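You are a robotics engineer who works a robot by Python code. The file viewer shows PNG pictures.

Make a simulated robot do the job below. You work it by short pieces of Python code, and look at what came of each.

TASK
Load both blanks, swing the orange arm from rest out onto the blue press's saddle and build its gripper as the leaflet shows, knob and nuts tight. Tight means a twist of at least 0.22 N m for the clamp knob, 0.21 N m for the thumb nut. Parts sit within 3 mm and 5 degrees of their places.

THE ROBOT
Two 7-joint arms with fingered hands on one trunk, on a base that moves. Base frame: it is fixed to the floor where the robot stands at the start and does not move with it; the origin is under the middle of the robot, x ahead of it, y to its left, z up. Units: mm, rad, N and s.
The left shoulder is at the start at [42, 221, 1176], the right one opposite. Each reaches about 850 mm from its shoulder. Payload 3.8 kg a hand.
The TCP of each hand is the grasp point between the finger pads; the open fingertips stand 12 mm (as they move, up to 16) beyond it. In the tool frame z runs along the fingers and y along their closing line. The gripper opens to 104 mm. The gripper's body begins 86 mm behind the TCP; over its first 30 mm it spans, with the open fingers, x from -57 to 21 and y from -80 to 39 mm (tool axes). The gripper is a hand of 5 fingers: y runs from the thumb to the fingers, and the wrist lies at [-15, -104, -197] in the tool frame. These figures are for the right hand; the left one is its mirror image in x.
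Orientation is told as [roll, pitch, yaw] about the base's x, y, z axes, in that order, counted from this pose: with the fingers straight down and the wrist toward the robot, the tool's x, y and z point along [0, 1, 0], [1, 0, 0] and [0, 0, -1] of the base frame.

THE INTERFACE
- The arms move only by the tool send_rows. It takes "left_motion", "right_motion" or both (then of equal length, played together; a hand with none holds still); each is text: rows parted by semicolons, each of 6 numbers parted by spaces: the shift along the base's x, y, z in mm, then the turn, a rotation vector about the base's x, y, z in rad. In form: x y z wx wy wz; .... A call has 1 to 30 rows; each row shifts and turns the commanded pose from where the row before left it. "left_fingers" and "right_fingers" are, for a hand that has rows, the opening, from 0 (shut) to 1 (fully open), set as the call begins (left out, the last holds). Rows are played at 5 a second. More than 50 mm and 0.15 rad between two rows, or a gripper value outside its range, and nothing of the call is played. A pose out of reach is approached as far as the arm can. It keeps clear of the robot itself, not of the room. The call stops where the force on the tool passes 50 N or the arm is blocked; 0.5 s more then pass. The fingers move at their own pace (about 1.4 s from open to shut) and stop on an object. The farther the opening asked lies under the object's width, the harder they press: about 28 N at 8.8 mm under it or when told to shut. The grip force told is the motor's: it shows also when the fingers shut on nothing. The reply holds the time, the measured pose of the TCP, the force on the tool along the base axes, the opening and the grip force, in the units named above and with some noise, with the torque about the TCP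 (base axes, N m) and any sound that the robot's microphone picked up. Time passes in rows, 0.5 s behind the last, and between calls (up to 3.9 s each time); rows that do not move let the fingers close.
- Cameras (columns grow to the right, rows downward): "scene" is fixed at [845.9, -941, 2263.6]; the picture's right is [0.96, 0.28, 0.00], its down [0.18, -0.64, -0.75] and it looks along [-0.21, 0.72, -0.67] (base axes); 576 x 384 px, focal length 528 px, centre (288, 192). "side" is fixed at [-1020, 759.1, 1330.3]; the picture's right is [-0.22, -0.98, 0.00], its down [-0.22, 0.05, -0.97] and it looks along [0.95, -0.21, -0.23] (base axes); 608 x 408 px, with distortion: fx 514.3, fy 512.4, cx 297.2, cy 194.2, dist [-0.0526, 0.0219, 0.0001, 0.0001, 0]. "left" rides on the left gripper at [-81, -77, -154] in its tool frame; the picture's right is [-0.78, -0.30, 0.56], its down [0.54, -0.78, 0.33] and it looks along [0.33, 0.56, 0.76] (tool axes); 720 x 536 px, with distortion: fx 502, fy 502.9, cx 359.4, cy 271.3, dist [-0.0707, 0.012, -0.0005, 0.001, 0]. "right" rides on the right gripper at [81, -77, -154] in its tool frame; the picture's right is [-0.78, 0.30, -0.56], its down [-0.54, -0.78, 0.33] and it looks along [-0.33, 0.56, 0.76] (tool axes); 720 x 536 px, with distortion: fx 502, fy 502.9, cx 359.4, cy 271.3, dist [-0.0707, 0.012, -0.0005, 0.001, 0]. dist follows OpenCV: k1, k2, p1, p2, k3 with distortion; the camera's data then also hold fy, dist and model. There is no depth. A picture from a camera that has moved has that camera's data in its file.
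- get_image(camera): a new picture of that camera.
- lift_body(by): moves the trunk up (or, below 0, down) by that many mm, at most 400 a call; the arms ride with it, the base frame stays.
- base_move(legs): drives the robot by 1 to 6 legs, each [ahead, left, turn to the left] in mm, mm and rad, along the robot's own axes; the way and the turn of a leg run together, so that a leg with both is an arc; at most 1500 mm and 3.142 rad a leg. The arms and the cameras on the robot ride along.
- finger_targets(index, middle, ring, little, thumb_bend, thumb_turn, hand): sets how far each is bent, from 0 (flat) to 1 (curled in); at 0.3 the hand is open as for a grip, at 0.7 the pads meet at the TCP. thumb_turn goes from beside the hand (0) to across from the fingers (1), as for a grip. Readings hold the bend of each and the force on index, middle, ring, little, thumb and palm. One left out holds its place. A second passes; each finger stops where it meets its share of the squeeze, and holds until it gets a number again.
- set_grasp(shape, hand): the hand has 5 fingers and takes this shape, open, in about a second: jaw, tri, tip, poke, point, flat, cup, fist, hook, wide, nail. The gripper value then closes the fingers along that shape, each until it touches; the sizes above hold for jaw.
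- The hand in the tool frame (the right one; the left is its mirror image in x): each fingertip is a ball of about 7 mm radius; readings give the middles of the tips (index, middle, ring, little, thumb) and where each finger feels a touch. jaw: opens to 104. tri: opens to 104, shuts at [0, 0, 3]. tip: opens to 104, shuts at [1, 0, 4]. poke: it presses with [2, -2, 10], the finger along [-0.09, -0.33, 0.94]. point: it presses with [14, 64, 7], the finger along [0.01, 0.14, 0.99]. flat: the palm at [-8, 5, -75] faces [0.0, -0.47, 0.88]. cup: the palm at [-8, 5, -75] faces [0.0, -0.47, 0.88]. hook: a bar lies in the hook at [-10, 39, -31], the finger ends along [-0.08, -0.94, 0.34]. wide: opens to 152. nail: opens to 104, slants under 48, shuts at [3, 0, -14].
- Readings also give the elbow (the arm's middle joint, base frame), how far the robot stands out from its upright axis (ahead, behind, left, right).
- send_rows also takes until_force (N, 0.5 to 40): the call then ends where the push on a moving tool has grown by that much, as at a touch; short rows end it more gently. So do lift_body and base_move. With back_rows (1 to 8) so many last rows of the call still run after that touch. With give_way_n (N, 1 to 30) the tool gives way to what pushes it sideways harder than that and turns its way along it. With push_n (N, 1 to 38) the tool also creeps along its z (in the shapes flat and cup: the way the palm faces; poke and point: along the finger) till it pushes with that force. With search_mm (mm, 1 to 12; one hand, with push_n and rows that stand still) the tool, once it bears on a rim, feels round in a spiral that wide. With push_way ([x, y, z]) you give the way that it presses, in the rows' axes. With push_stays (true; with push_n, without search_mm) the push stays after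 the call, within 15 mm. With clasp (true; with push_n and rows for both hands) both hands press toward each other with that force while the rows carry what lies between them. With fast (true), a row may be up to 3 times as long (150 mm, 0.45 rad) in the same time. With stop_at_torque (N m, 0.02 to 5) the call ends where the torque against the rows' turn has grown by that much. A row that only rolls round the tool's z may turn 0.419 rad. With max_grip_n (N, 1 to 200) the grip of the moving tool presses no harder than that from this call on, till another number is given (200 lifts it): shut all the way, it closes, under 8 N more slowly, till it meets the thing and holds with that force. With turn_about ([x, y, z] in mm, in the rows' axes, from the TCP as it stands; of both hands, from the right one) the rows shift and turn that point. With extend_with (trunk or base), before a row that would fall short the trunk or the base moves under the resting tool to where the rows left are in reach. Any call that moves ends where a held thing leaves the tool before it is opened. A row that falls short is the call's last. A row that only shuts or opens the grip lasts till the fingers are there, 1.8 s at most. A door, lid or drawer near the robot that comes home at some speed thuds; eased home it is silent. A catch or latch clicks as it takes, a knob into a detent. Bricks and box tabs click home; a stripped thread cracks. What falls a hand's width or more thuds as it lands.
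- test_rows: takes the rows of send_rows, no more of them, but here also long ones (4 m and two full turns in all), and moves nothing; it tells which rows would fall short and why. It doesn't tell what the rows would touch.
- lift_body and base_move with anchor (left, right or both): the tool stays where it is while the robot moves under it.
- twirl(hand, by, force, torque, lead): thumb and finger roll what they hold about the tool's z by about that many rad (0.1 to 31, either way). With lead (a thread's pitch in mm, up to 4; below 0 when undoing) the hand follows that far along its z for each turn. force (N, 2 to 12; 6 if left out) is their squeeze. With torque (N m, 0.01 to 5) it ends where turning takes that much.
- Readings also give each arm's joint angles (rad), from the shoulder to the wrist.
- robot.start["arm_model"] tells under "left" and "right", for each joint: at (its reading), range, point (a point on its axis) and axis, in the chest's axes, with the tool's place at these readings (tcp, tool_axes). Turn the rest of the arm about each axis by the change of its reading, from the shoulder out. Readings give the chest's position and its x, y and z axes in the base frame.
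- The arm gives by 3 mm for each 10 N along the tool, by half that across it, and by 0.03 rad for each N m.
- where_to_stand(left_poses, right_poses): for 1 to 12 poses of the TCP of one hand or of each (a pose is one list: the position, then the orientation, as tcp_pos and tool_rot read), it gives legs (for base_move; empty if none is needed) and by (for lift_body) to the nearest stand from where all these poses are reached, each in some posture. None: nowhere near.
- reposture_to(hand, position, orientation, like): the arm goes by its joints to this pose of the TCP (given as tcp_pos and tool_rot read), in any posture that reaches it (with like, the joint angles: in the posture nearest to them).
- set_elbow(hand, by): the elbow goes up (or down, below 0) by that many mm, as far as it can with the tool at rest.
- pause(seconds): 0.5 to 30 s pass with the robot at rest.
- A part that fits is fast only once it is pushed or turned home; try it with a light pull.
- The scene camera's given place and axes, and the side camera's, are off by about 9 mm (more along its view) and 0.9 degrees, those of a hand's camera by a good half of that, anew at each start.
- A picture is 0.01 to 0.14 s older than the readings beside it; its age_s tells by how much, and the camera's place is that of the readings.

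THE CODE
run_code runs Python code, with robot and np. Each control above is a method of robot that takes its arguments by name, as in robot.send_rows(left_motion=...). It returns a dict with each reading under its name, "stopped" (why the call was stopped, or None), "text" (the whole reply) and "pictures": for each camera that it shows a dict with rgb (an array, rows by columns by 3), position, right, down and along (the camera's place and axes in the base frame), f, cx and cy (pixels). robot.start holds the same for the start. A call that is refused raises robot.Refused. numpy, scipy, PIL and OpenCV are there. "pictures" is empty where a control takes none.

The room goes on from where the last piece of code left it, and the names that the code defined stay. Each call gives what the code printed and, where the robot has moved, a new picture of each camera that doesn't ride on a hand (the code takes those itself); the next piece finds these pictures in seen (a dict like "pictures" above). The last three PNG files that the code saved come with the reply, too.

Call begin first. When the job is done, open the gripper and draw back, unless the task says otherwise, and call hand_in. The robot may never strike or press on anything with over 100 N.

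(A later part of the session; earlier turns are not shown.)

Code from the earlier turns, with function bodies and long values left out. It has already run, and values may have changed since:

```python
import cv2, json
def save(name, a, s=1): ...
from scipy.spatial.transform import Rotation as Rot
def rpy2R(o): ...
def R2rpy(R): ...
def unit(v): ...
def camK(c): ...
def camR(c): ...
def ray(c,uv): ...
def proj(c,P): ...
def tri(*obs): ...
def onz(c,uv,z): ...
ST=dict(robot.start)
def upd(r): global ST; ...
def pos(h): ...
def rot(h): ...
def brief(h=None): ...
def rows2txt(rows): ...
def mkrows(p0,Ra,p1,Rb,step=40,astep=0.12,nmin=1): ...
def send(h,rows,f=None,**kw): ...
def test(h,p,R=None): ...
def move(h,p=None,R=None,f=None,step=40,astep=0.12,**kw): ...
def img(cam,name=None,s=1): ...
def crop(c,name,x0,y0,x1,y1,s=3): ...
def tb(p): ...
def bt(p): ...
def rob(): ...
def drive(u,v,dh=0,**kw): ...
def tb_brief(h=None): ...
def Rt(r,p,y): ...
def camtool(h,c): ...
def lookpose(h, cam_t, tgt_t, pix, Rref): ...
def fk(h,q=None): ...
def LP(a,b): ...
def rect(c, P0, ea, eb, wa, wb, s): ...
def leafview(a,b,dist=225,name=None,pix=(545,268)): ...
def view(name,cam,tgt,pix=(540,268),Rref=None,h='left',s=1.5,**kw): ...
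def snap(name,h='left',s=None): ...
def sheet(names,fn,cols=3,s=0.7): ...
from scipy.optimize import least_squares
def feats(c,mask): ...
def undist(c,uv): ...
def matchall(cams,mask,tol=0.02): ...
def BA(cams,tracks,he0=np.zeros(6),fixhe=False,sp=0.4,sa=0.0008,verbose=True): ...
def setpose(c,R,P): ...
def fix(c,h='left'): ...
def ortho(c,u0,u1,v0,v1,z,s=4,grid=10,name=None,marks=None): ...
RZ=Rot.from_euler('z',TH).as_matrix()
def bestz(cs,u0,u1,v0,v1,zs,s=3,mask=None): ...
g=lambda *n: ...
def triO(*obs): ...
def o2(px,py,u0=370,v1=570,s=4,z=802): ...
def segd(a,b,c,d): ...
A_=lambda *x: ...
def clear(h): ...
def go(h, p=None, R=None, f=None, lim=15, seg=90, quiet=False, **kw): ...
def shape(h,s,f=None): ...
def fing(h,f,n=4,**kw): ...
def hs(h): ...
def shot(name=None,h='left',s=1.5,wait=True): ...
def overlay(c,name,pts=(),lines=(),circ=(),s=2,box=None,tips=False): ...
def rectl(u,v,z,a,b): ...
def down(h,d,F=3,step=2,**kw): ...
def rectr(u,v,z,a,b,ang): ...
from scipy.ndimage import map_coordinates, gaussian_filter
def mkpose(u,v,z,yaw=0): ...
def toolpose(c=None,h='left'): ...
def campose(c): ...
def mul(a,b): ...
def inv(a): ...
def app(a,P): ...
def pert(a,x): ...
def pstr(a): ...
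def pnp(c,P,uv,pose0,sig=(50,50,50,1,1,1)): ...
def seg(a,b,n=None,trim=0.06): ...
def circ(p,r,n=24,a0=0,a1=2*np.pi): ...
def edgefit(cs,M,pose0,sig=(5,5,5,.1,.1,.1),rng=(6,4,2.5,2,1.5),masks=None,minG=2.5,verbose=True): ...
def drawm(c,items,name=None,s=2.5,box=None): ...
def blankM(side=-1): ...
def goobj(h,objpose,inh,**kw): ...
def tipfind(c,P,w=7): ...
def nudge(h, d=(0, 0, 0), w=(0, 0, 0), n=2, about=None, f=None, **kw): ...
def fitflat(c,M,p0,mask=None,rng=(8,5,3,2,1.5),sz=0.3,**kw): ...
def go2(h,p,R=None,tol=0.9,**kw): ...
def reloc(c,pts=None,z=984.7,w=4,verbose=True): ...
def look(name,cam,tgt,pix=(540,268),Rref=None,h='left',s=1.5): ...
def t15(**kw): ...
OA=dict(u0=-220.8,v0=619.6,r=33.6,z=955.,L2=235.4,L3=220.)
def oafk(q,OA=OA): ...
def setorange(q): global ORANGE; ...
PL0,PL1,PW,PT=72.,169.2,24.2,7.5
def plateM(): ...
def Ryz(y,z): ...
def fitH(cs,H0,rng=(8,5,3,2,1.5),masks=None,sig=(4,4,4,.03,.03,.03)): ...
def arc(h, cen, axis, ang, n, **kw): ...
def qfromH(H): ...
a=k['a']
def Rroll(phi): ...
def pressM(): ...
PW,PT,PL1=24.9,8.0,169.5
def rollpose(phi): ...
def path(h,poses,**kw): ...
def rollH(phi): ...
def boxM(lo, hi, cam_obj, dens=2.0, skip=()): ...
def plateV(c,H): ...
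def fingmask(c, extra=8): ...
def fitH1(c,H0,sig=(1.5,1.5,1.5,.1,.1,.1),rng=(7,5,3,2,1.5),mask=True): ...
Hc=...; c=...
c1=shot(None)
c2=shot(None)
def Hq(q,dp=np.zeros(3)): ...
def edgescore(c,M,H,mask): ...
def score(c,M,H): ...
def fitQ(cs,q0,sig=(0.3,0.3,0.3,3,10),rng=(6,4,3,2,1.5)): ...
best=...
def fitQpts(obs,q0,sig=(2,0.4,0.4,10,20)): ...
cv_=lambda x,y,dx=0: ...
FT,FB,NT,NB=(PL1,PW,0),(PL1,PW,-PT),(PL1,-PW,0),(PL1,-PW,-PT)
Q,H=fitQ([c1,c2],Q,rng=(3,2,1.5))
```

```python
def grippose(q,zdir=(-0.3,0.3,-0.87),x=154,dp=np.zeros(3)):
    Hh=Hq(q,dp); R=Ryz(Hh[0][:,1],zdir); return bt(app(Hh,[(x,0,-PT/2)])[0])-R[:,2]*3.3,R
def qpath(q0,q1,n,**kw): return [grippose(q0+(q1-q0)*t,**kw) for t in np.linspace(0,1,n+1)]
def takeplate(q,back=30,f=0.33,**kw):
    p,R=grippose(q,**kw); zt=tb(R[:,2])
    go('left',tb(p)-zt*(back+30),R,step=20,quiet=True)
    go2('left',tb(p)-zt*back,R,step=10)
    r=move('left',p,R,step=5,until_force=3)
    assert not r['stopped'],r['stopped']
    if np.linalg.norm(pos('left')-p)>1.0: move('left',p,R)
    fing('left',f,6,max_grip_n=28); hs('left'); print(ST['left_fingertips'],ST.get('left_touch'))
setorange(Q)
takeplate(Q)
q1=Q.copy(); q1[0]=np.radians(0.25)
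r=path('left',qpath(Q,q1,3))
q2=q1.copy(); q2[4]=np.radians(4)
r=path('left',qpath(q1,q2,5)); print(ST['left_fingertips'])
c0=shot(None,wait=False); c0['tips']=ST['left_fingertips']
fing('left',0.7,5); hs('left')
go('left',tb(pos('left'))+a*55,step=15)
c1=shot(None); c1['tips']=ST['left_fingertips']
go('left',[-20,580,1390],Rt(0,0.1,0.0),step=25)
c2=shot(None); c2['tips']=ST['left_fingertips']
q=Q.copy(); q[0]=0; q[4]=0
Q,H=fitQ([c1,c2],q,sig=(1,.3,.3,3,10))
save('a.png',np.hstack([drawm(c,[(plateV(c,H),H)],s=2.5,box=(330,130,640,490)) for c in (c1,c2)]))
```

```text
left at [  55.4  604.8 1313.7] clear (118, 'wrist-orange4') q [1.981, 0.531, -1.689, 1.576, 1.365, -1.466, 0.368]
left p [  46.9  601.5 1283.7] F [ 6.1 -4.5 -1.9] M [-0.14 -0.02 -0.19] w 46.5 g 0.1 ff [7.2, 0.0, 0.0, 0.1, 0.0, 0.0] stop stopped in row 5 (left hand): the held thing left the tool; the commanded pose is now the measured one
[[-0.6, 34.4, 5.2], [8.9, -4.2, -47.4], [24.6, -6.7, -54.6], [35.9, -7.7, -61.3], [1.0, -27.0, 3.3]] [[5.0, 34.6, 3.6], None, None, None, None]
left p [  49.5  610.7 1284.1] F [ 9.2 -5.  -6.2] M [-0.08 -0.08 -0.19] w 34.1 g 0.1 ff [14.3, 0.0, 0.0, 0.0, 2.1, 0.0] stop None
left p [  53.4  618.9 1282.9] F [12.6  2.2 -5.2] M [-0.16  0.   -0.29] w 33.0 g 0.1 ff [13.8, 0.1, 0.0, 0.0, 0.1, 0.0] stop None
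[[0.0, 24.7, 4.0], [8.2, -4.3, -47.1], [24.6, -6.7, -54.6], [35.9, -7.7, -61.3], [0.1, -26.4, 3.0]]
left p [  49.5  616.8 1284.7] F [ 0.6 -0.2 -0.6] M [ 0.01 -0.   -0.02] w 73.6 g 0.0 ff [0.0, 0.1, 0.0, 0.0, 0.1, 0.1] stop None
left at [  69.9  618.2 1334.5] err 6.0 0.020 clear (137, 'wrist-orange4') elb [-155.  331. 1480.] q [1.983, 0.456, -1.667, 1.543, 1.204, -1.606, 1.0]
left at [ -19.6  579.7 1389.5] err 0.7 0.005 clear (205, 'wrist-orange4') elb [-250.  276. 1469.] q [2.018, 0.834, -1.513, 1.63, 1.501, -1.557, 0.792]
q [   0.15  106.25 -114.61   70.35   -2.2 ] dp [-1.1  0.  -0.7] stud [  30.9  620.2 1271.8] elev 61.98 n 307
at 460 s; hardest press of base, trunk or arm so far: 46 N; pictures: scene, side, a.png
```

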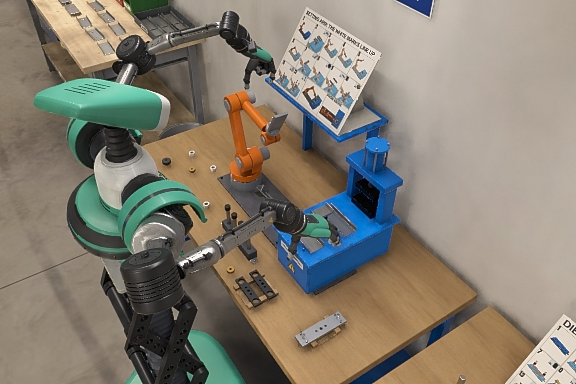

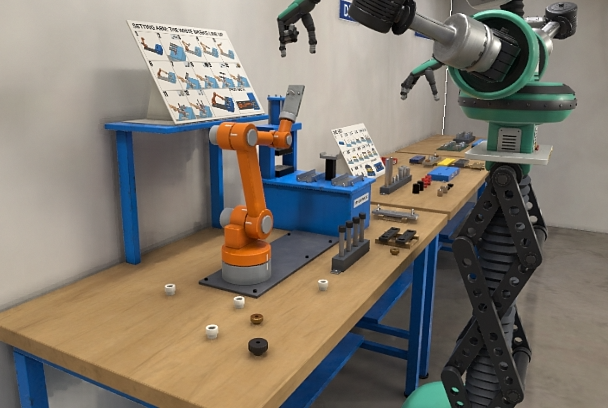

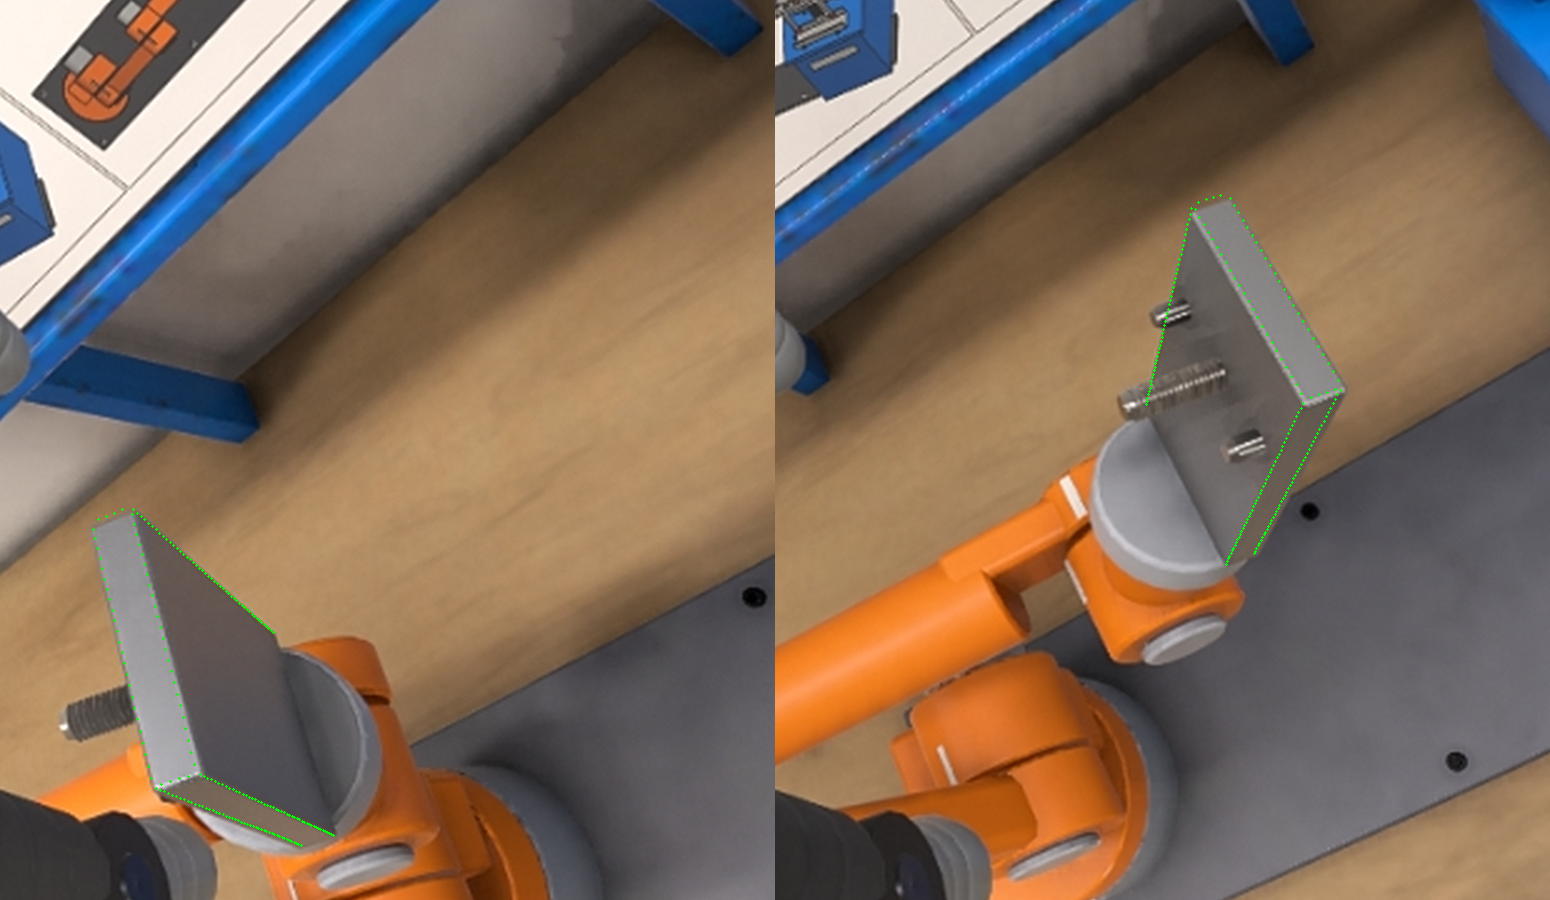

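```python
setorange(Q)
shape('left','poke'); print(ST['left_fingertips'])
TIP=np.array(ST['left_fingertips'][0]); 
Rp=Ryz([0.62,0.6,0.5],[0.55,0.1,-0.8]); Rp=Rt(0,0,-0.75)@np.eye(3); 
Rp=Rot.from_rotvec(bt([0,-0.62,0])).as_matrix()@Rt(0,-0.25,-0.3)
fd=tb(Rp@np.array([0.09,-0.33,0.94])); print('finger dir',fd,R2rpy(RZ.T@Rp))
def pokepose(ballc,R): return bt(ballc)-R@TIP,R
bc=app(H,[(158,-9,7)])[0]; n=H[0][:,2]
p,R=pokepose(bc+n*40,Rp); print(tb(p),test('left',p,R))
go('left',tb(p)+[-10,0,40],R,step=20)
go2('left',tb(p),R,step=10)
c=shot(None); c['tips']=ST['left_fingertips']
overlay(c,'a.png',tips=True,pts=[bc-7*n],lines=[app(H,[(PL0,PW,0),FT,NT,(PL0,-PW,0)])],s=1.6);
```

```text
[[-2.2, 3.1, 3.5], [9.2, -4.5, -42.8], [24.9, -6.9, -50.0], [39.9, -8.3, -56.4], [-12.8, 0.5, -37.9]]
finger dir [ 0.486 -0.057 -0.873] [-0.64  -0.377 -0.096]
[  -7.014  609.895 1309.325] every row is in reach
left fingertips at the last pose, as now bent (base frame): [[400.0, 463.0, 1309.0], [362.0, 478.0, 1334.0], [349.0, 489.0, 1330.0], [339.0, 500.0, 1327.0], [376.0, 463.0, 1345.0]]
left at [ -17.3  609.1 1349.4] err 0.8 0.005 clear (169, 'wrist-orange4') elb [-322.  192. 1385.] q [1.6, 1.281, -1.388, 1.888, 1.681, -0.585, 0.602]
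left at [  -6.9  610.  1308.6] clear (141, 'wrist-orange4') q [1.527, 1.283, -1.422, 1.927, 1.583, -0.49, 0.654]
at 467 s; hardest press of base, trunk or arm so far: 46 N; pictures: scene, side, a.png
```

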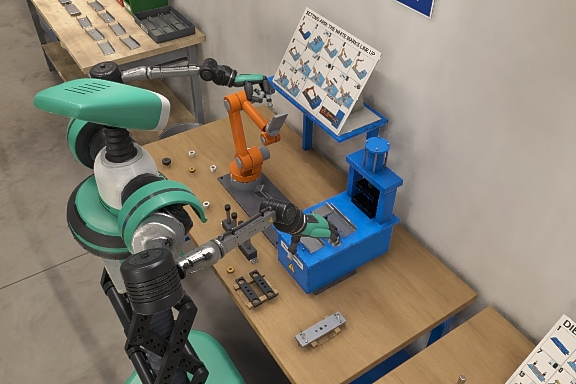

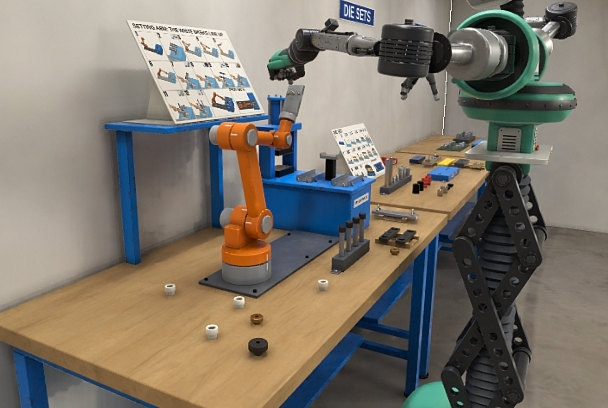

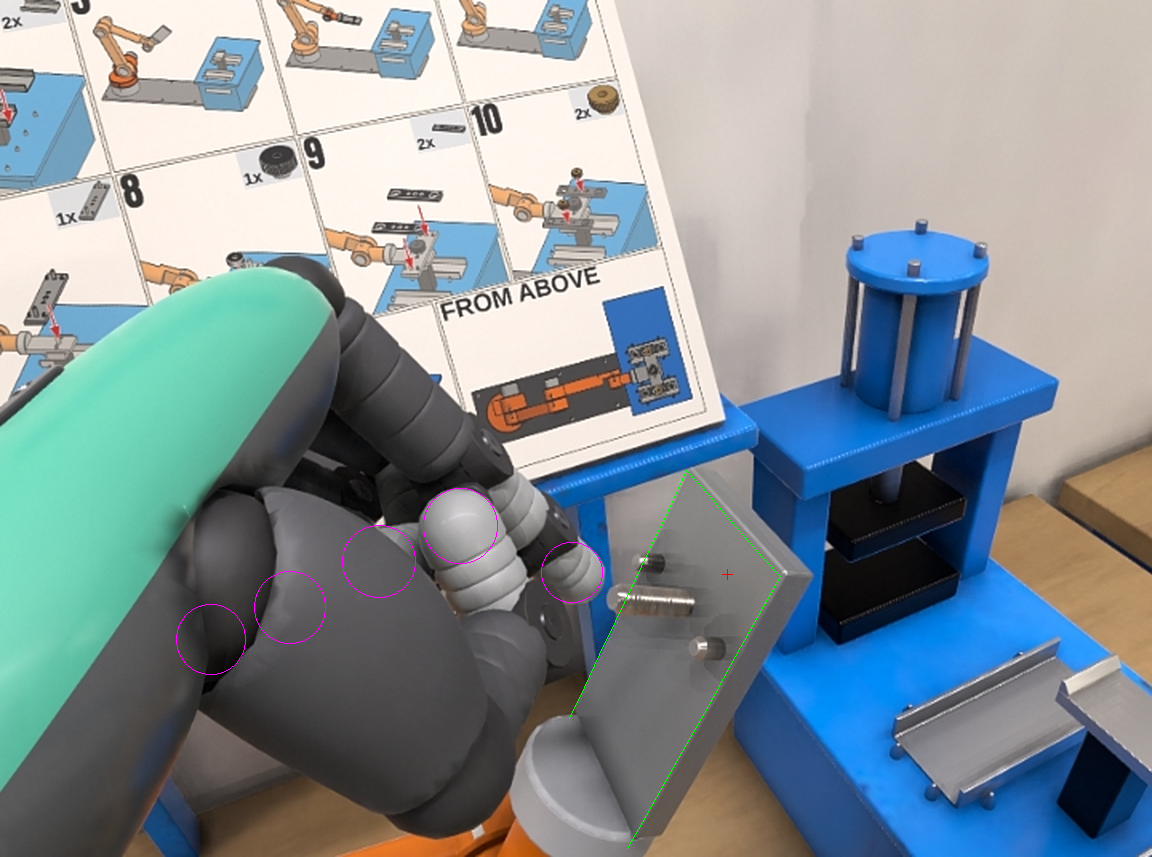

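```python
r=send('left',[np.r_[bt(-n*3),0,0,0]]*15,until_force=2); hs('left'); print(ST['left_fingertips'][0],ST.get('left_touch'))
print('ball in plate frame',app(inv(H),[tb(pos('left')+rot('left')@np.array(ST['left_fingertips'][0]))]))
W=oafk(Q)['W']
def pushpath(cen,ang,n,frac=0.6,axis=(0,1,0)):
    b0=tb(pos('left')+rot('left')@TIP); R_=rot('left'); out=[]
    for t in np.linspace(0,1,n+1):
        b=cen+Rot.from_rotvec(np.array(axis)*ang*t).as_matrix()@(b0-cen)
        out.append(pokepose(b,Rot.from_rotvec(bt(axis)*ang*t*frac).as_matrix()@R_))
    return out
for i in range(3):
    r=path('left',pushpath(W,np.radians(4),4),until_force=15); print(ST['left_fingertips'][0])
    if r['stopped']: break
c=shot(None); c['tips']=ST['left_fingertips']; hs('left')
q=Q.copy(); q[3]-=np.radians(10)
overlay(c,'a.png',tips=True,lines=[app(Hq(q),[(PL0,PW,0),FT,NT,(PL0,-PW,0)])],s=1.6);
```

```text
left p [  27.1  608.3 1292.4] F [-1.3  0.1  1.2] M [-0.02  0.01  0.  ] w 0.2 g 0.1 ff [0.5, 0.0, 0.0, 0.0, 0.0, 0.1] stop stopped in row 15 (left hand): the force on the tool changed by as much as was asked; the commanded pose now lies on the row's line, as far along as the tool got
[-2.1, -0.1, 3.1] [[-5.0, 3.6, 11.3], None, None, None, None]
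ball in plate frame [[157.965 -12.294   8.876]]
left p [  33.3  608.  1286.8] F [-4.1 -1.7  2.4] M [-0.    0.04  0.05] w 0.2 g 0.2 ff [4.6, 0.1, 0.0, 0.0, 0.1, 0.0] stop None
[-2.1, -0.1, 3.1]
left p [  42.   608.1 1281.8] F [-4.3 -1.2  3.7] M [ 0.02 -0.04 -0.01] w 0.2 g 0.0 ff [5.1, 0.0, 0.1, 0.0, 0.0, 0.0] stop None
[-2.1, -0.1, 3.1]
left p [  51.   608.2 1275.2] F [-3.7 -1.9  3.1] M [-0.01 -0.03  0.01] w 0.2 g 0.1 ff [4.9, 0.0, 0.0, 0.0, 0.0, 0.1] stop None
[-1.9, 0.4, 3.4]
left p [  51.2  608.3 1275. ] F [-3.7 -2.   2.6] M [ 0.   -0.04  0.02] w 0.2 g 0.1 ff [4.7, 0.0, 0.0, 0.1, 0.1, 0.0] stop None
at 475 s; hardest press of base, trunk or arm so far: 46 N; pictures: scene, side, a.png
```

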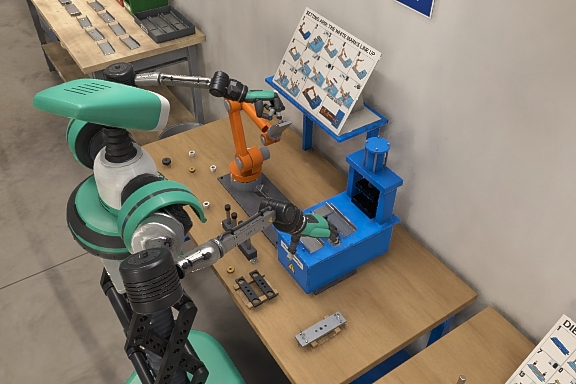

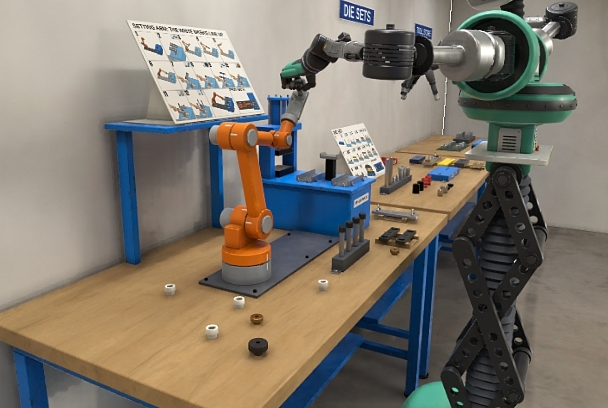

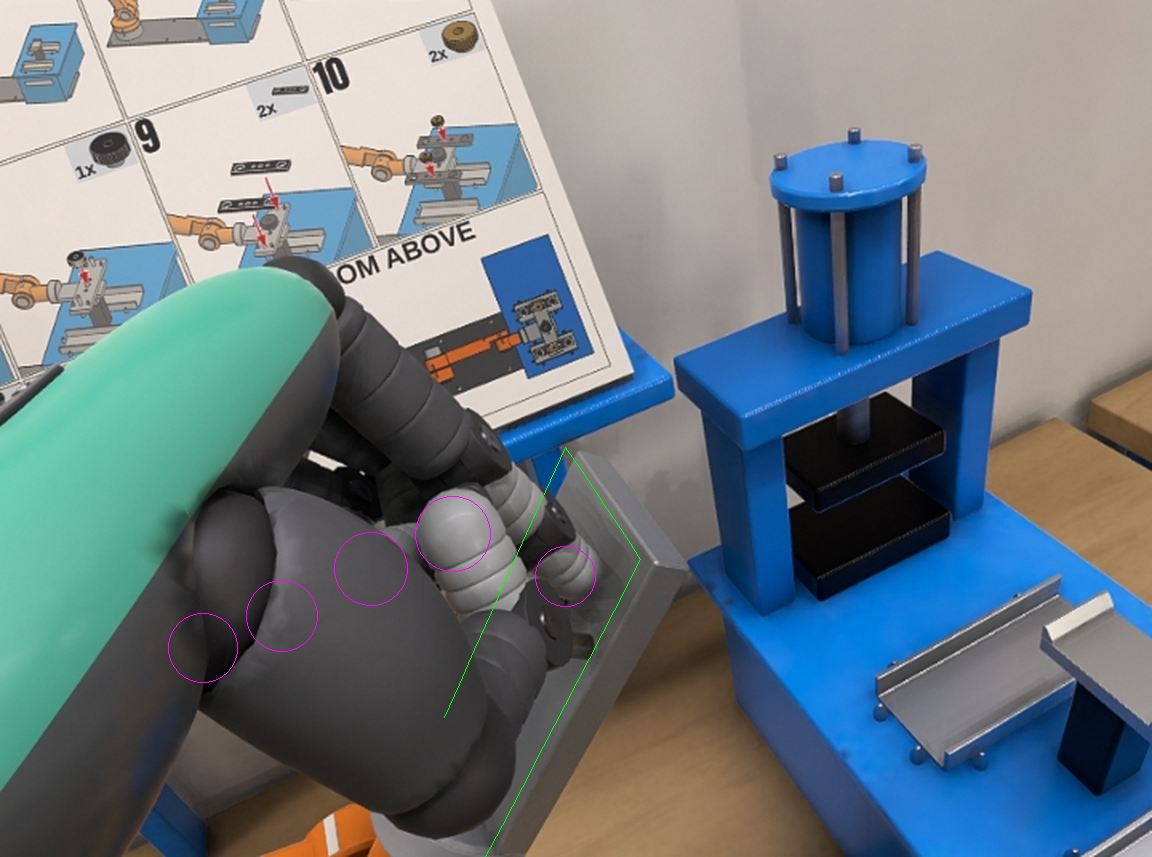

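```python
for i in range(4):
    r=path('left',pushpath(W,np.radians(8),6),until_force=12); b=tb(pos('left')+rot('left')@np.array(ST['left_fingertips'][0]))-W
    el=np.arctan2(b[2],b[0])-np.arcsin(5.5/np.hypot(b[0],b[2])); print('  elev',np.degrees(el).round(1),np.hypot(b[0],b[2]).round(1),b[1].round(1),ST['left_joint angles'])
    assert not r['stopped']
q=Q.copy(); q[3]=el-Q[1]-Q[2]; setorange(q); n=Hq(q)[0][:,2]
Ppush=(tb(pos('left')),rot('left'))
go('left',tb(pos('left'))+n*50,step=15)
c1=shot(None); c1['tips']=ST['left_fingertips']
c2=look('o8',[20,540,1460],[30,620,1170],pix=(545,268),Rref=Rt(0,0,0.0),s=None); c2['tips']=ST['left_fingertips']
Q,H=fitQ([c1,c2],q,sig=(1,.3,.5,3,5))
save('a.png',np.hstack([drawm(c,[(plateV(c,H),H)],s=2.2,box=(300,60,720,500)) for c in (c1,c2)]))
```

```text
left p [  68.1  609.  1263.1] F [-4.6  0.2  1.8] M [0.02 0.01 0.05] w 0.2 g 0.1 ff [4.5, 0.0, 0.0, 0.0, 0.0, 0.0] stop None
  elev 44.2 155.2 -10.5 [1.515, 1.066, -1.459, 1.988, 1.037, -0.667, 1.066]
left p [  84.7  609.5 1246.1] F [-3.   1.8  3.1] M [-0.02  0.02  0.01] w 0.2 g 0.1 ff [4.9, 0.0, 0.1, 0.1, 0.0, 0.0] stop None
  elev 35.5 156.8 -9.0 [1.531, 0.998, -1.499, 1.984, 0.944, -0.735, 1.11]
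left p [  95.8  608.  1229. ] F [-1.9  0.6  4.5] M [0.05 0.02 0.02] w 0.2 g 0.0 ff [4.7, 0.0, 0.1, 0.1, 0.1, 0.0] stop None
  elev 28.2 155.6 -14.5 [1.524, 0.934, -1.518, 1.979, 0.867, -0.812, 1.127]
left p [ 106.1  608.  1210.5] F [-2.8  1.   3.8] M [-0.01 -0.01  0.  ] w 0.2 g 0.1 ff [5.0, 0.0, 0.0, 0.0, 0.0, 0.0] stop None
  elev 20.7 155.5 -21.2 [1.513, 0.869, -1.541, 1.963, 0.801, -0.878, 1.136]
left at [  90.5  612.2 1254.8] err 4.0 0.004 clear (141, 'wrist-orange4') elb [-262.  284. 1385.] q [1.602, 0.909, -1.517, 1.958, 0.951, -0.901, 1.04]
o8 tcp [ -48.  591. 1290.] [-0.073  0.168 -0.031]
left at [ -49.1  591.6 1289.7] err 1.1 0.005 clear (228, 'wrist-orange4') elb [-271.  269. 1414.] q [1.754, 0.953, -1.457, 1.674, 1.449, -1.414, 0.726]
q [   0.04  106.24 -115.12   28.71   -1.59] dp [-0.2  0.1 -0.2] stud [  96.9  619.9 1192.8] elev 19.84 n 266
at 486 s; hardest press of base, trunk or arm so far: 46 N; pictures: scene, side, a.png
```

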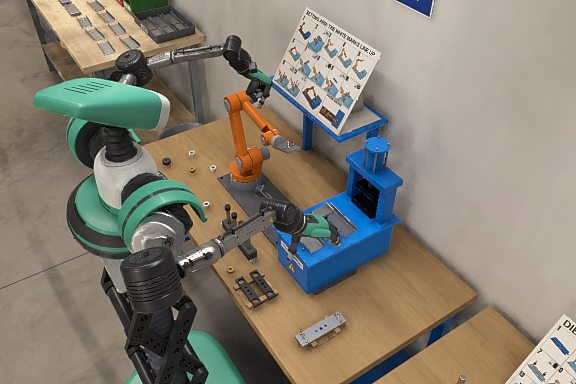

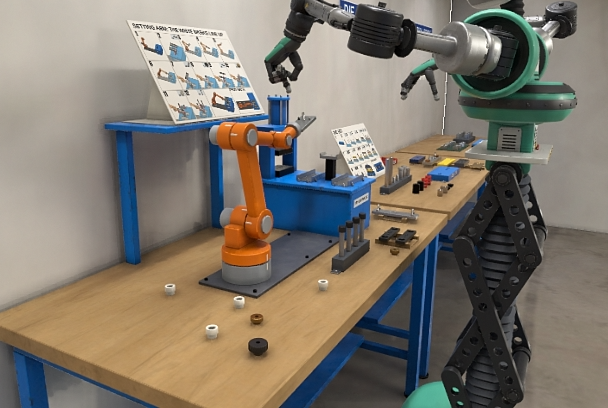

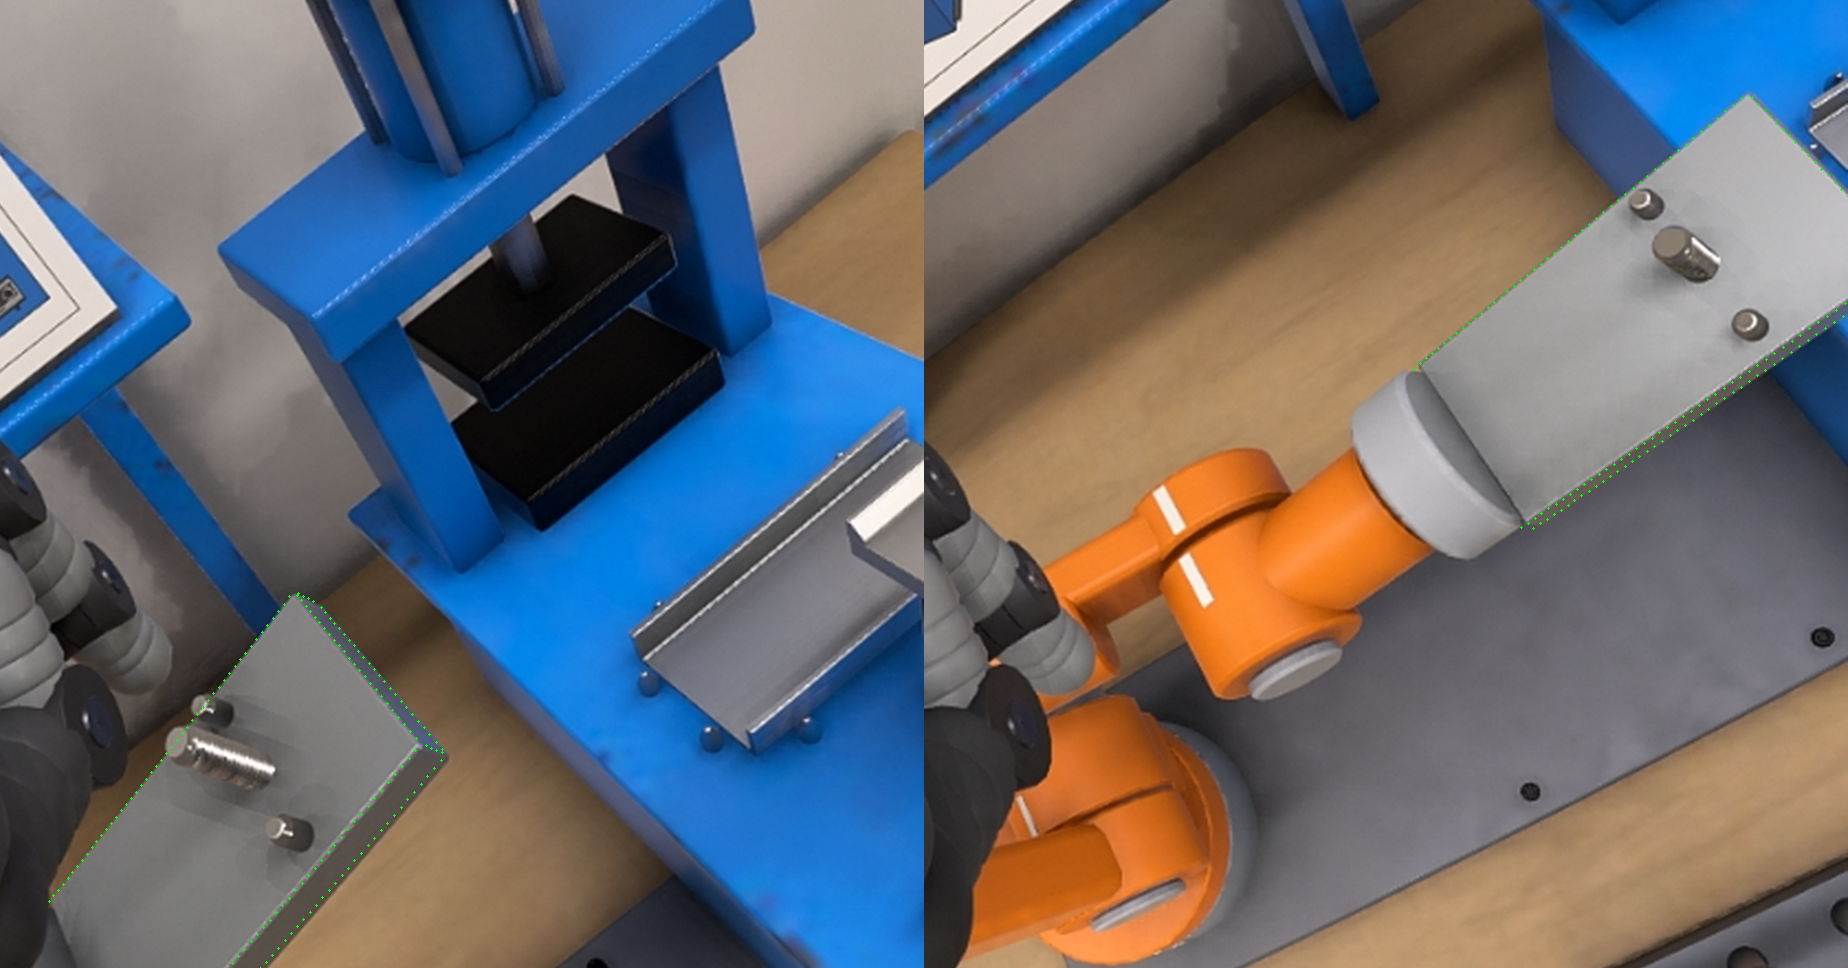

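```python
def remapP(c,P):
    q=(bt(P)-np.array(c['position']))@camR(c); K,d=camK(c)
    x=q[...,0]/q[...,2];y=q[...,1]/q[...,2];r2=x*x+y*y; k=1+d[0]*r2+d[1]*r2*r2
    xd=x*k+2*d[2]*x*y+d[3]*(r2+2*x*x); yd=y*k+d[2]*(r2+2*y*y)+2*d[3]*x*y
    return cv2.remap(c['rgb'],(K[0,0]*xd+K[0,2]).astype('f4'),(K[1,1]*yd+K[1,2]).astype('f4'),cv2.INTER_CUBIC)
def unwrap(c,cen,r,th0,span=40,l0=-30,l1=45,sa=8,sl=8):
    TH_,L_=np.meshgrid(np.radians(th0+span-np.arange(2*span*sa)/sa),l1-np.arange((l1-l0)*sl)/sl)
    P=np.array(cen)+np.stack([r*np.cos(TH_),L_,r*np.sin(TH_)],-1); im=remapP(c,P)
    w=np.clip(im[...,2].astype(float)-120,0,None); rows=w.sum(1); on=rows>0.35*rows.max()
    lab=np.cumsum(np.r_[0,np.diff(on.astype(int))>0])*1; res=[]
    for k in np.unique(lab[on]):
        ii=np.where(on&(lab==k))[0]
        if len(ii)>4*sl:
            ii=ii[sl:-sl]; ww=w[ii].sum(0); res.append((round(float(L_[ii,0].mean()),1),round(float(np.degrees((ww*TH_[0]).sum()/ww.sum())),2),round(float((ww>0.5*ww.max()).sum()/sa),1)))
    d=np.array(tb(c['position']))-cen; print('view angle %.1f'%np.degrees(np.arctan2(d[2],d[0])),res)
    return im
W=oafk(Q)['W']
save('a.png',np.hstack([unwrap(c2,W,r,103,25) for r in (23,25)]))
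```

```text
view angle 79.4 [(28.6, 104.38, 9.4), (7.6, 111.71, 9.5)]
view angle 79.4 [(27.8, 102.05, 8.5), (6.9, 108.55, 8.5)]
at 486 s; hardest press of base, trunk or arm so far: 46 N; pictures: a.png
```

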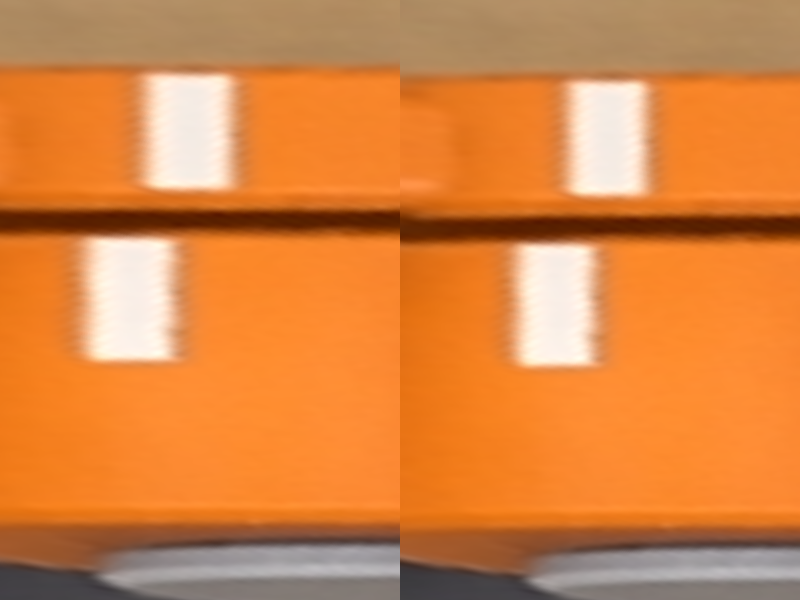

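```python
def ballel(W):
    b=tb(pos('left')+rot('left')@np.array(ST['left_fingertips'][0]))-W
    return np.degrees(np.arctan2(b[2],b[0])-np.arcsin(7.8/np.hypot(b[0],b[2]))),np.hypot(b[0],b[2]).round(1),b[1].round(1)
shape('left','poke'); TIP=np.array(ST['left_fingertips'][0]); print(TIP)
Rp=Rot.from_rotvec(bt([0,-0.15,0])).as_matrix()@Rt(0,-0.33,-0.1); print(tb(Rp@np.array([0.09,-0.33,0.94])))
n=H[0][:,2]; bc=app(H,[(158,-6,7)])[0]
p,R=pokepose(bc+n*50,Rp); go('left',tb(p),R,step=20,quiet=True)
p,R=pokepose(bc+n*14,Rp); go2('left',tb(p),R,step=10)
r=send('left',[np.r_[bt(-n*2),0,0,0]]*10,until_force=2); hs('left'); print(ballel(W),ST['left_fingertips'][0])
for i in range(5):
    rem=ballel(W)[0]-13.1
    if rem<0.25: break
    r=path('left',pushpath(W,np.radians(min(rem,3.5)),3),until_force=12); print(ballel(W),ST['left_fingertips'][0])
    assert not r['stopped']
go('left',tb(pos('left'))+n*50,step=15,quiet=True)
c1=shot(None); c1['tips']=ST['left_fingertips']
c2=look('o9',[-50,560,1450],[0,620,1170],pix=(545,290),Rref=Rt(0,0,0.0),s=None); c2['tips']=ST['left_fingertips']
q=Q.copy(); q[3]=np.radians(22)
Q,H=fitQ([c1,c2],q,sig=(1,.3,.5,3,5)); setorange(Q)
save('a.png',unwrap(c2,oafk(Q)['W'],24.3,103,25)); save('b.png',c2['rgb'],1.3)
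```

```text
[-2.5 -0.8  3.3]
[ 0.06   0.001 -0.999]
left at [ 103.3  613.9 1220.4] clear (110, 'wrist-orange4') q [1.581, 0.815, -1.613, 2.004, 0.63, -1.07, 1.438]
left p [ 107.7  613.7 1209.9] F [-0.5 -0.6  0.2] M [-0.02 -0.02  0.  ] w 0.2 g 0.1 ff [0.4, 0.0, 0.0, 0.0, 0.0, 0.1] stop stopped in row 8 (left hand): the force on the tool changed by as much as was asked; the commanded pose now lies on the row's line, as far along as the tool got
(np.float64(19.794832803196236), np.float64(158.6), np.float64(-5.3)) [-2.1, 0.2, 2.4]
left p [ 108.7  613.  1205.1] F [-1.1 -0.2  4.7] M [ 0.03 -0.02  0.04] w 0.2 g 0.0 ff [5.0, 0.0, 0.1, 0.0, 0.1, 0.0] stop None
(np.float64(17.978919802407873), np.float64(157.7), np.float64(-5.2)) [-2.0, 0.9, 2.7]
left p [ 111.8  614.4 1195.5] F [-1.7  0.3  4.6] M [ 0.06 -0.05  0.02] w 0.2 g 0.0 ff [5.0, 0.0, 0.1, 0.1, 0.1, 0.1] stop None
(np.float64(13.98523788035984), np.float64(157.6), np.float64(-4.9)) [-2.5, -0.3, 3.1]
left p [ 112.9  613.7 1194. ] F [-1.9  0.8  4.6] M [-0.01 -0.01  0.04] w 0.2 g 0.1 ff [5.0, 0.0, 0.1, 0.1, 0.1, 0.1] stop None
(np.float64(13.352601710224661), np.float64(158.2), np.float64(-5.5)) [-2.5, -0.3, 3.1]
left p [ 113.6  614.2 1193.1] F [-1.7  0.1  4.8] M [-0.02  0.02  0.03] w 0.2 g 0.1 ff [4.8, 0.0, 0.1, 0.0, 0.0, 0.0] stop None
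(np.float64(13.065940327548343), np.float64(158.1), np.float64(-5.2)) [-2.0, -0.4, 2.9]
left at [  98.1  615.4 1236.1] err 4.3 0.004 clear (124, 'wrist-orange4') elb [-235.  305. 1388.] q [1.62, 0.791, -1.59, 1.988, 0.689, -1.141, 1.339]
o9 tcp [ -88.  610. 1270.] [-0.232  0.18  -0.103]
left at [ -90.1  607.1 1271. ] err 3.3 0.004 clear (184, 'wrist-orange2') elb [-289.  253. 1402.] q [1.696, 1.038, -1.459, 1.545, 1.62, -1.278, 0.506]
q [  -0.14  106.11 -114.53   22.14   -2.38] dp [0.4 0.2 0.2] stud [ 102.4  618.9 1180.7] elev 13.72 n 270
view angle 92.4 []
at 504 s; hardest press of base, trunk or arm so far: 46 N; pictures: scene, side, a.png, b.png
```

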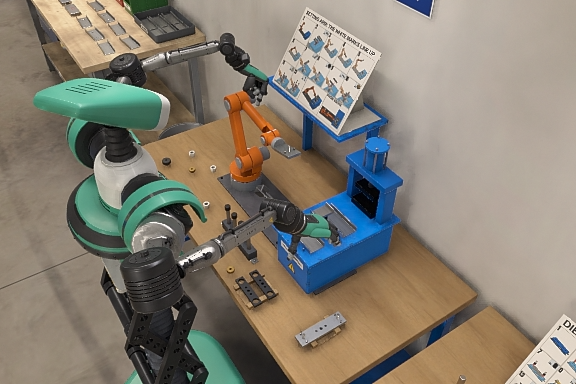

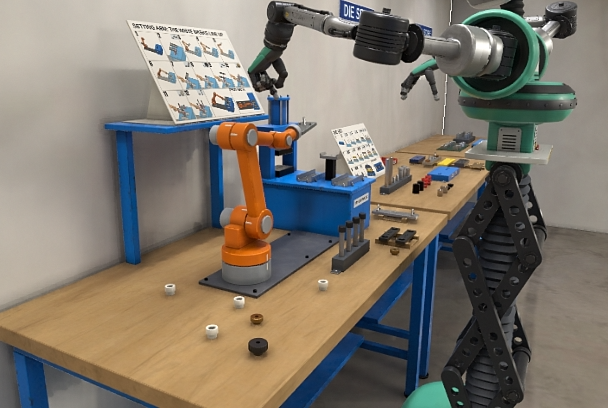

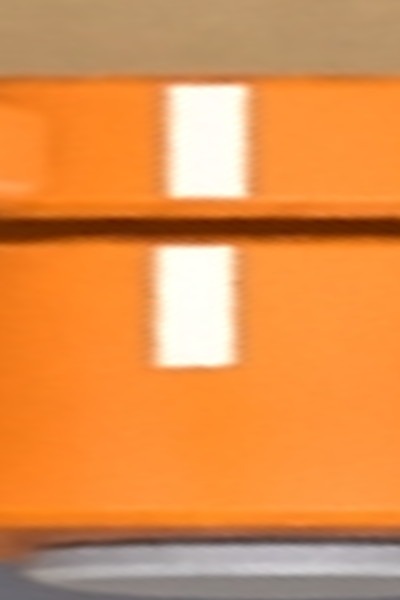

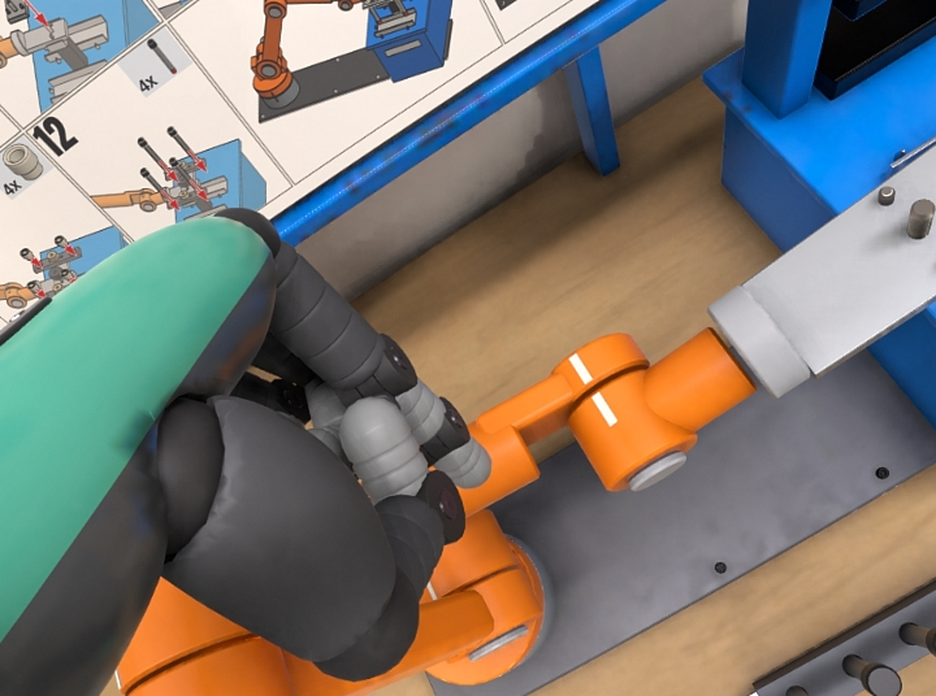

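```python
go('left',[40,600,1290],Rt(0,0,0),step=25,quiet=True)
shape('left','tri',0.68)
zd=-H[0][:,2]
p,R=grippose(Q,zdir=zd,x=150); zt=tb(R[:,2])
go('left',tb(p)-zt*70,R,step=20,quiet=True)
go2('left',tb(p)-zt*30,R,step=10)
c=shot(None); c['tips']=ST['left_fingertips']
Q,H=fitQ([c1,c2,c],Q,sig=(.5,.3,.5,1,2),rng=(4,3,2,1.5))
p,R=grippose(Q,zdir=zd,x=150)
r=move('left',p,R,step=5,until_force=3); assert not r['stopped']
move('left',p,R); hs('left')
print(app(inv(H),[tb(pos('left')+rot('left')@np.array(t)) for t in np.array(ST['left_fingertips'])[[0,1,4]]]))
c=shot(None); overlay(c,'a.png',tips=True,lines=[app(H,[(PL0,PW,0),FT,NT,(PL0,-PW,0)])],s=1.6);
```

```text
left at [ 103.5  620.1 1211.4] clear (118, 'wrist-orange4') q [1.637, 0.71, -1.576, 1.709, 1.206, -1.103, 1.164]
q [  -0.09  106.03 -114.45   22.18   -2.51] dp [ 0.1 -0.   0. ] stud [ 102.4  619.  1180.6] elev 13.76 n 375
left p [ 111.6  619.1 1181.2] F [ 0.6 -0.3  0.7] M [ 0.01 -0.    0.02] w 71.2 g 0.1 ff [0.0, 0.0, 0.1, 0.0, 0.1, 0.0] stop None
[[158.696  41.864  -5.977]
 [141.497  43.467  -5.82 ]
 [150.386 -44.034  -4.409]]
at 516 s; hardest press of base, trunk or arm so far: 46 N; pictures: scene, side, a.png
```

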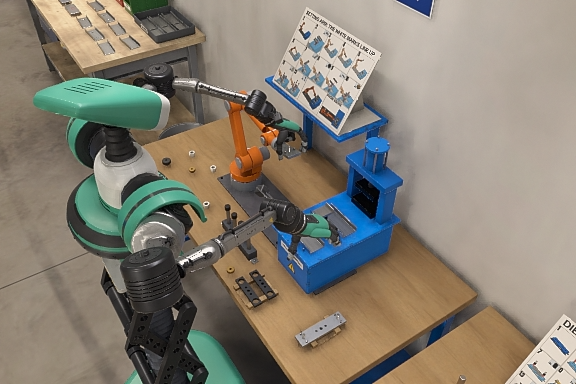

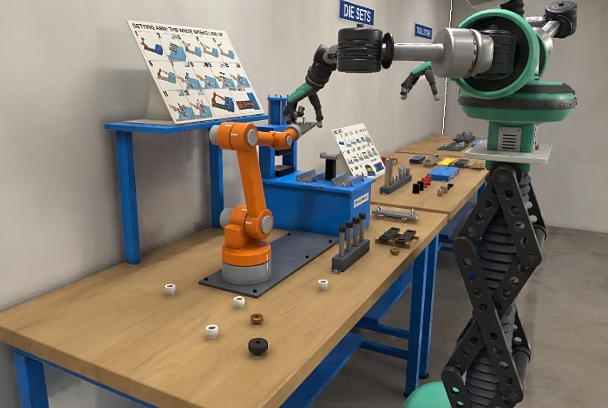

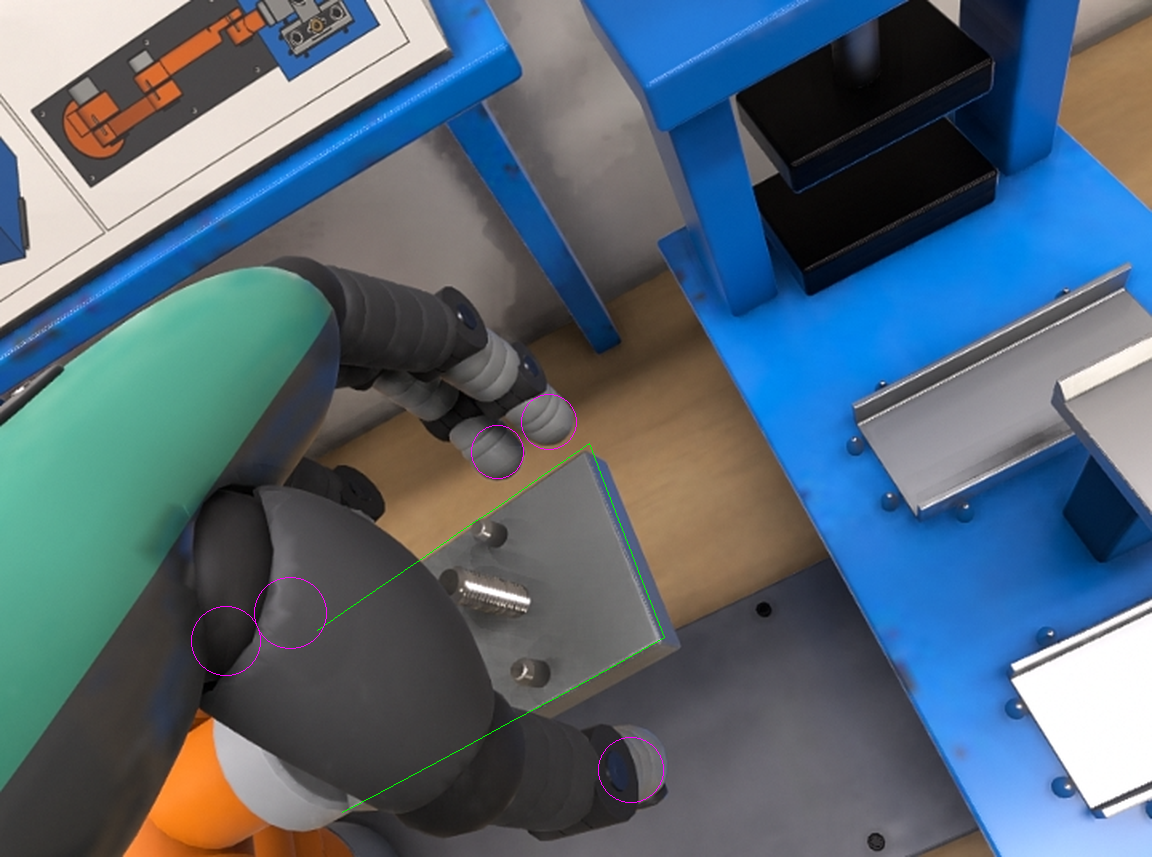

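```python
nudge('left',H[0][:,2]*1.2)
r=fing('left',0.34,6,max_grip_n=28); hs('left'); assert not r['stopped'] and ST['left_grasp_force']>10
print(ST.get('left_touch'))
a=H[0][:,0]; axp=app(H,[(150,0,2)])[0]
def plate_now(sig=(.5,.3,.3,1,3)):
    global Q,H
    c=shot(None); c['tips']=ST['left_fingertips']; Q,H=fitQ([c],Q,sig=sig,rng=(4,3,2,1.5)); return c
c=plate_now()
for i in range(3):
    r=arc('left',axp,a,np.radians(2),2); print('  roll torque %.2f'%(tb(ST['left_moment'])@a)); c=plate_now()
    if Q[4]>np.radians(-0.4) or r['stopped']: break
drawm(c,[(plateV(c,H),H)],'a.png',s=3,box=(250,230,520,520));
```

```text
left p [ 111.2  621.3 1182.2] F [0.1 0.6 0.4] M [ 0.03 -0.02  0.01] w 41.6 g 19.9 ff [10.0, 8.9, 0.1, 0.0, 17.5, 0.1] stop None
[[-8.0, 22.9, 4.3], [9.6, 23.1, 4.5], None, None, [0.0, -26.7, 2.8]]
q [  -0.22  105.84 -114.59   22.06   -1.85] dp [ 0.1 -0.2 -0.2] stud [ 103.2  618.1 1178.3] elev 13.32 n 69
left p [ 111.3  621.1 1182.2] F [0.4 0.9 0.2] M [-0.16  0.02 -0.07] w 40.9 g 18.3 ff [9.5, 9.3, 0.0, 0.0, 17.0, 0.0] stop None
  roll torque -0.17
q [  -0.25  105.93 -114.77   22.25   -1.41] dp [-0.3 -0.2 -0.2] stud [ 102.3  617.9 1178. ] elev 13.41 n 67
left p [ 111.4  620.7 1182.3] F [0.5 1.1 0.6] M [-0.28  0.03 -0.05] w 41.0 g 18.3 ff [10.1, 9.2, 0.1, 0.1, 17.6, 0.0] stop None
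  roll torque -0.29
q [  -0.28  105.98 -114.87   22.82   -0.5 ] dp [-0.1 -0.2 -0.2] stud [ 101.9  617.7 1179.1] elev 13.93 n 71
left p [ 111.2  620.5 1182.2] F [ 0.7  1.5 -1.2] M [-0.37 -0.02 -0.07] w 41.1 g 19.1 ff [10.2, 9.1, 0.0, 0.0, 18.0, 0.0] stop None
  roll torque -0.38
q [  -0.27  106.02 -114.95   23.19    0.7 ] dp [-0.1 -0.1 -0.1] stud [ 101.6  617.9 1179.8] elev 14.27 n 64
at 524 s; hardest press of base, trunk or arm so far: 46 N; pictures: scene, side, a.png
```

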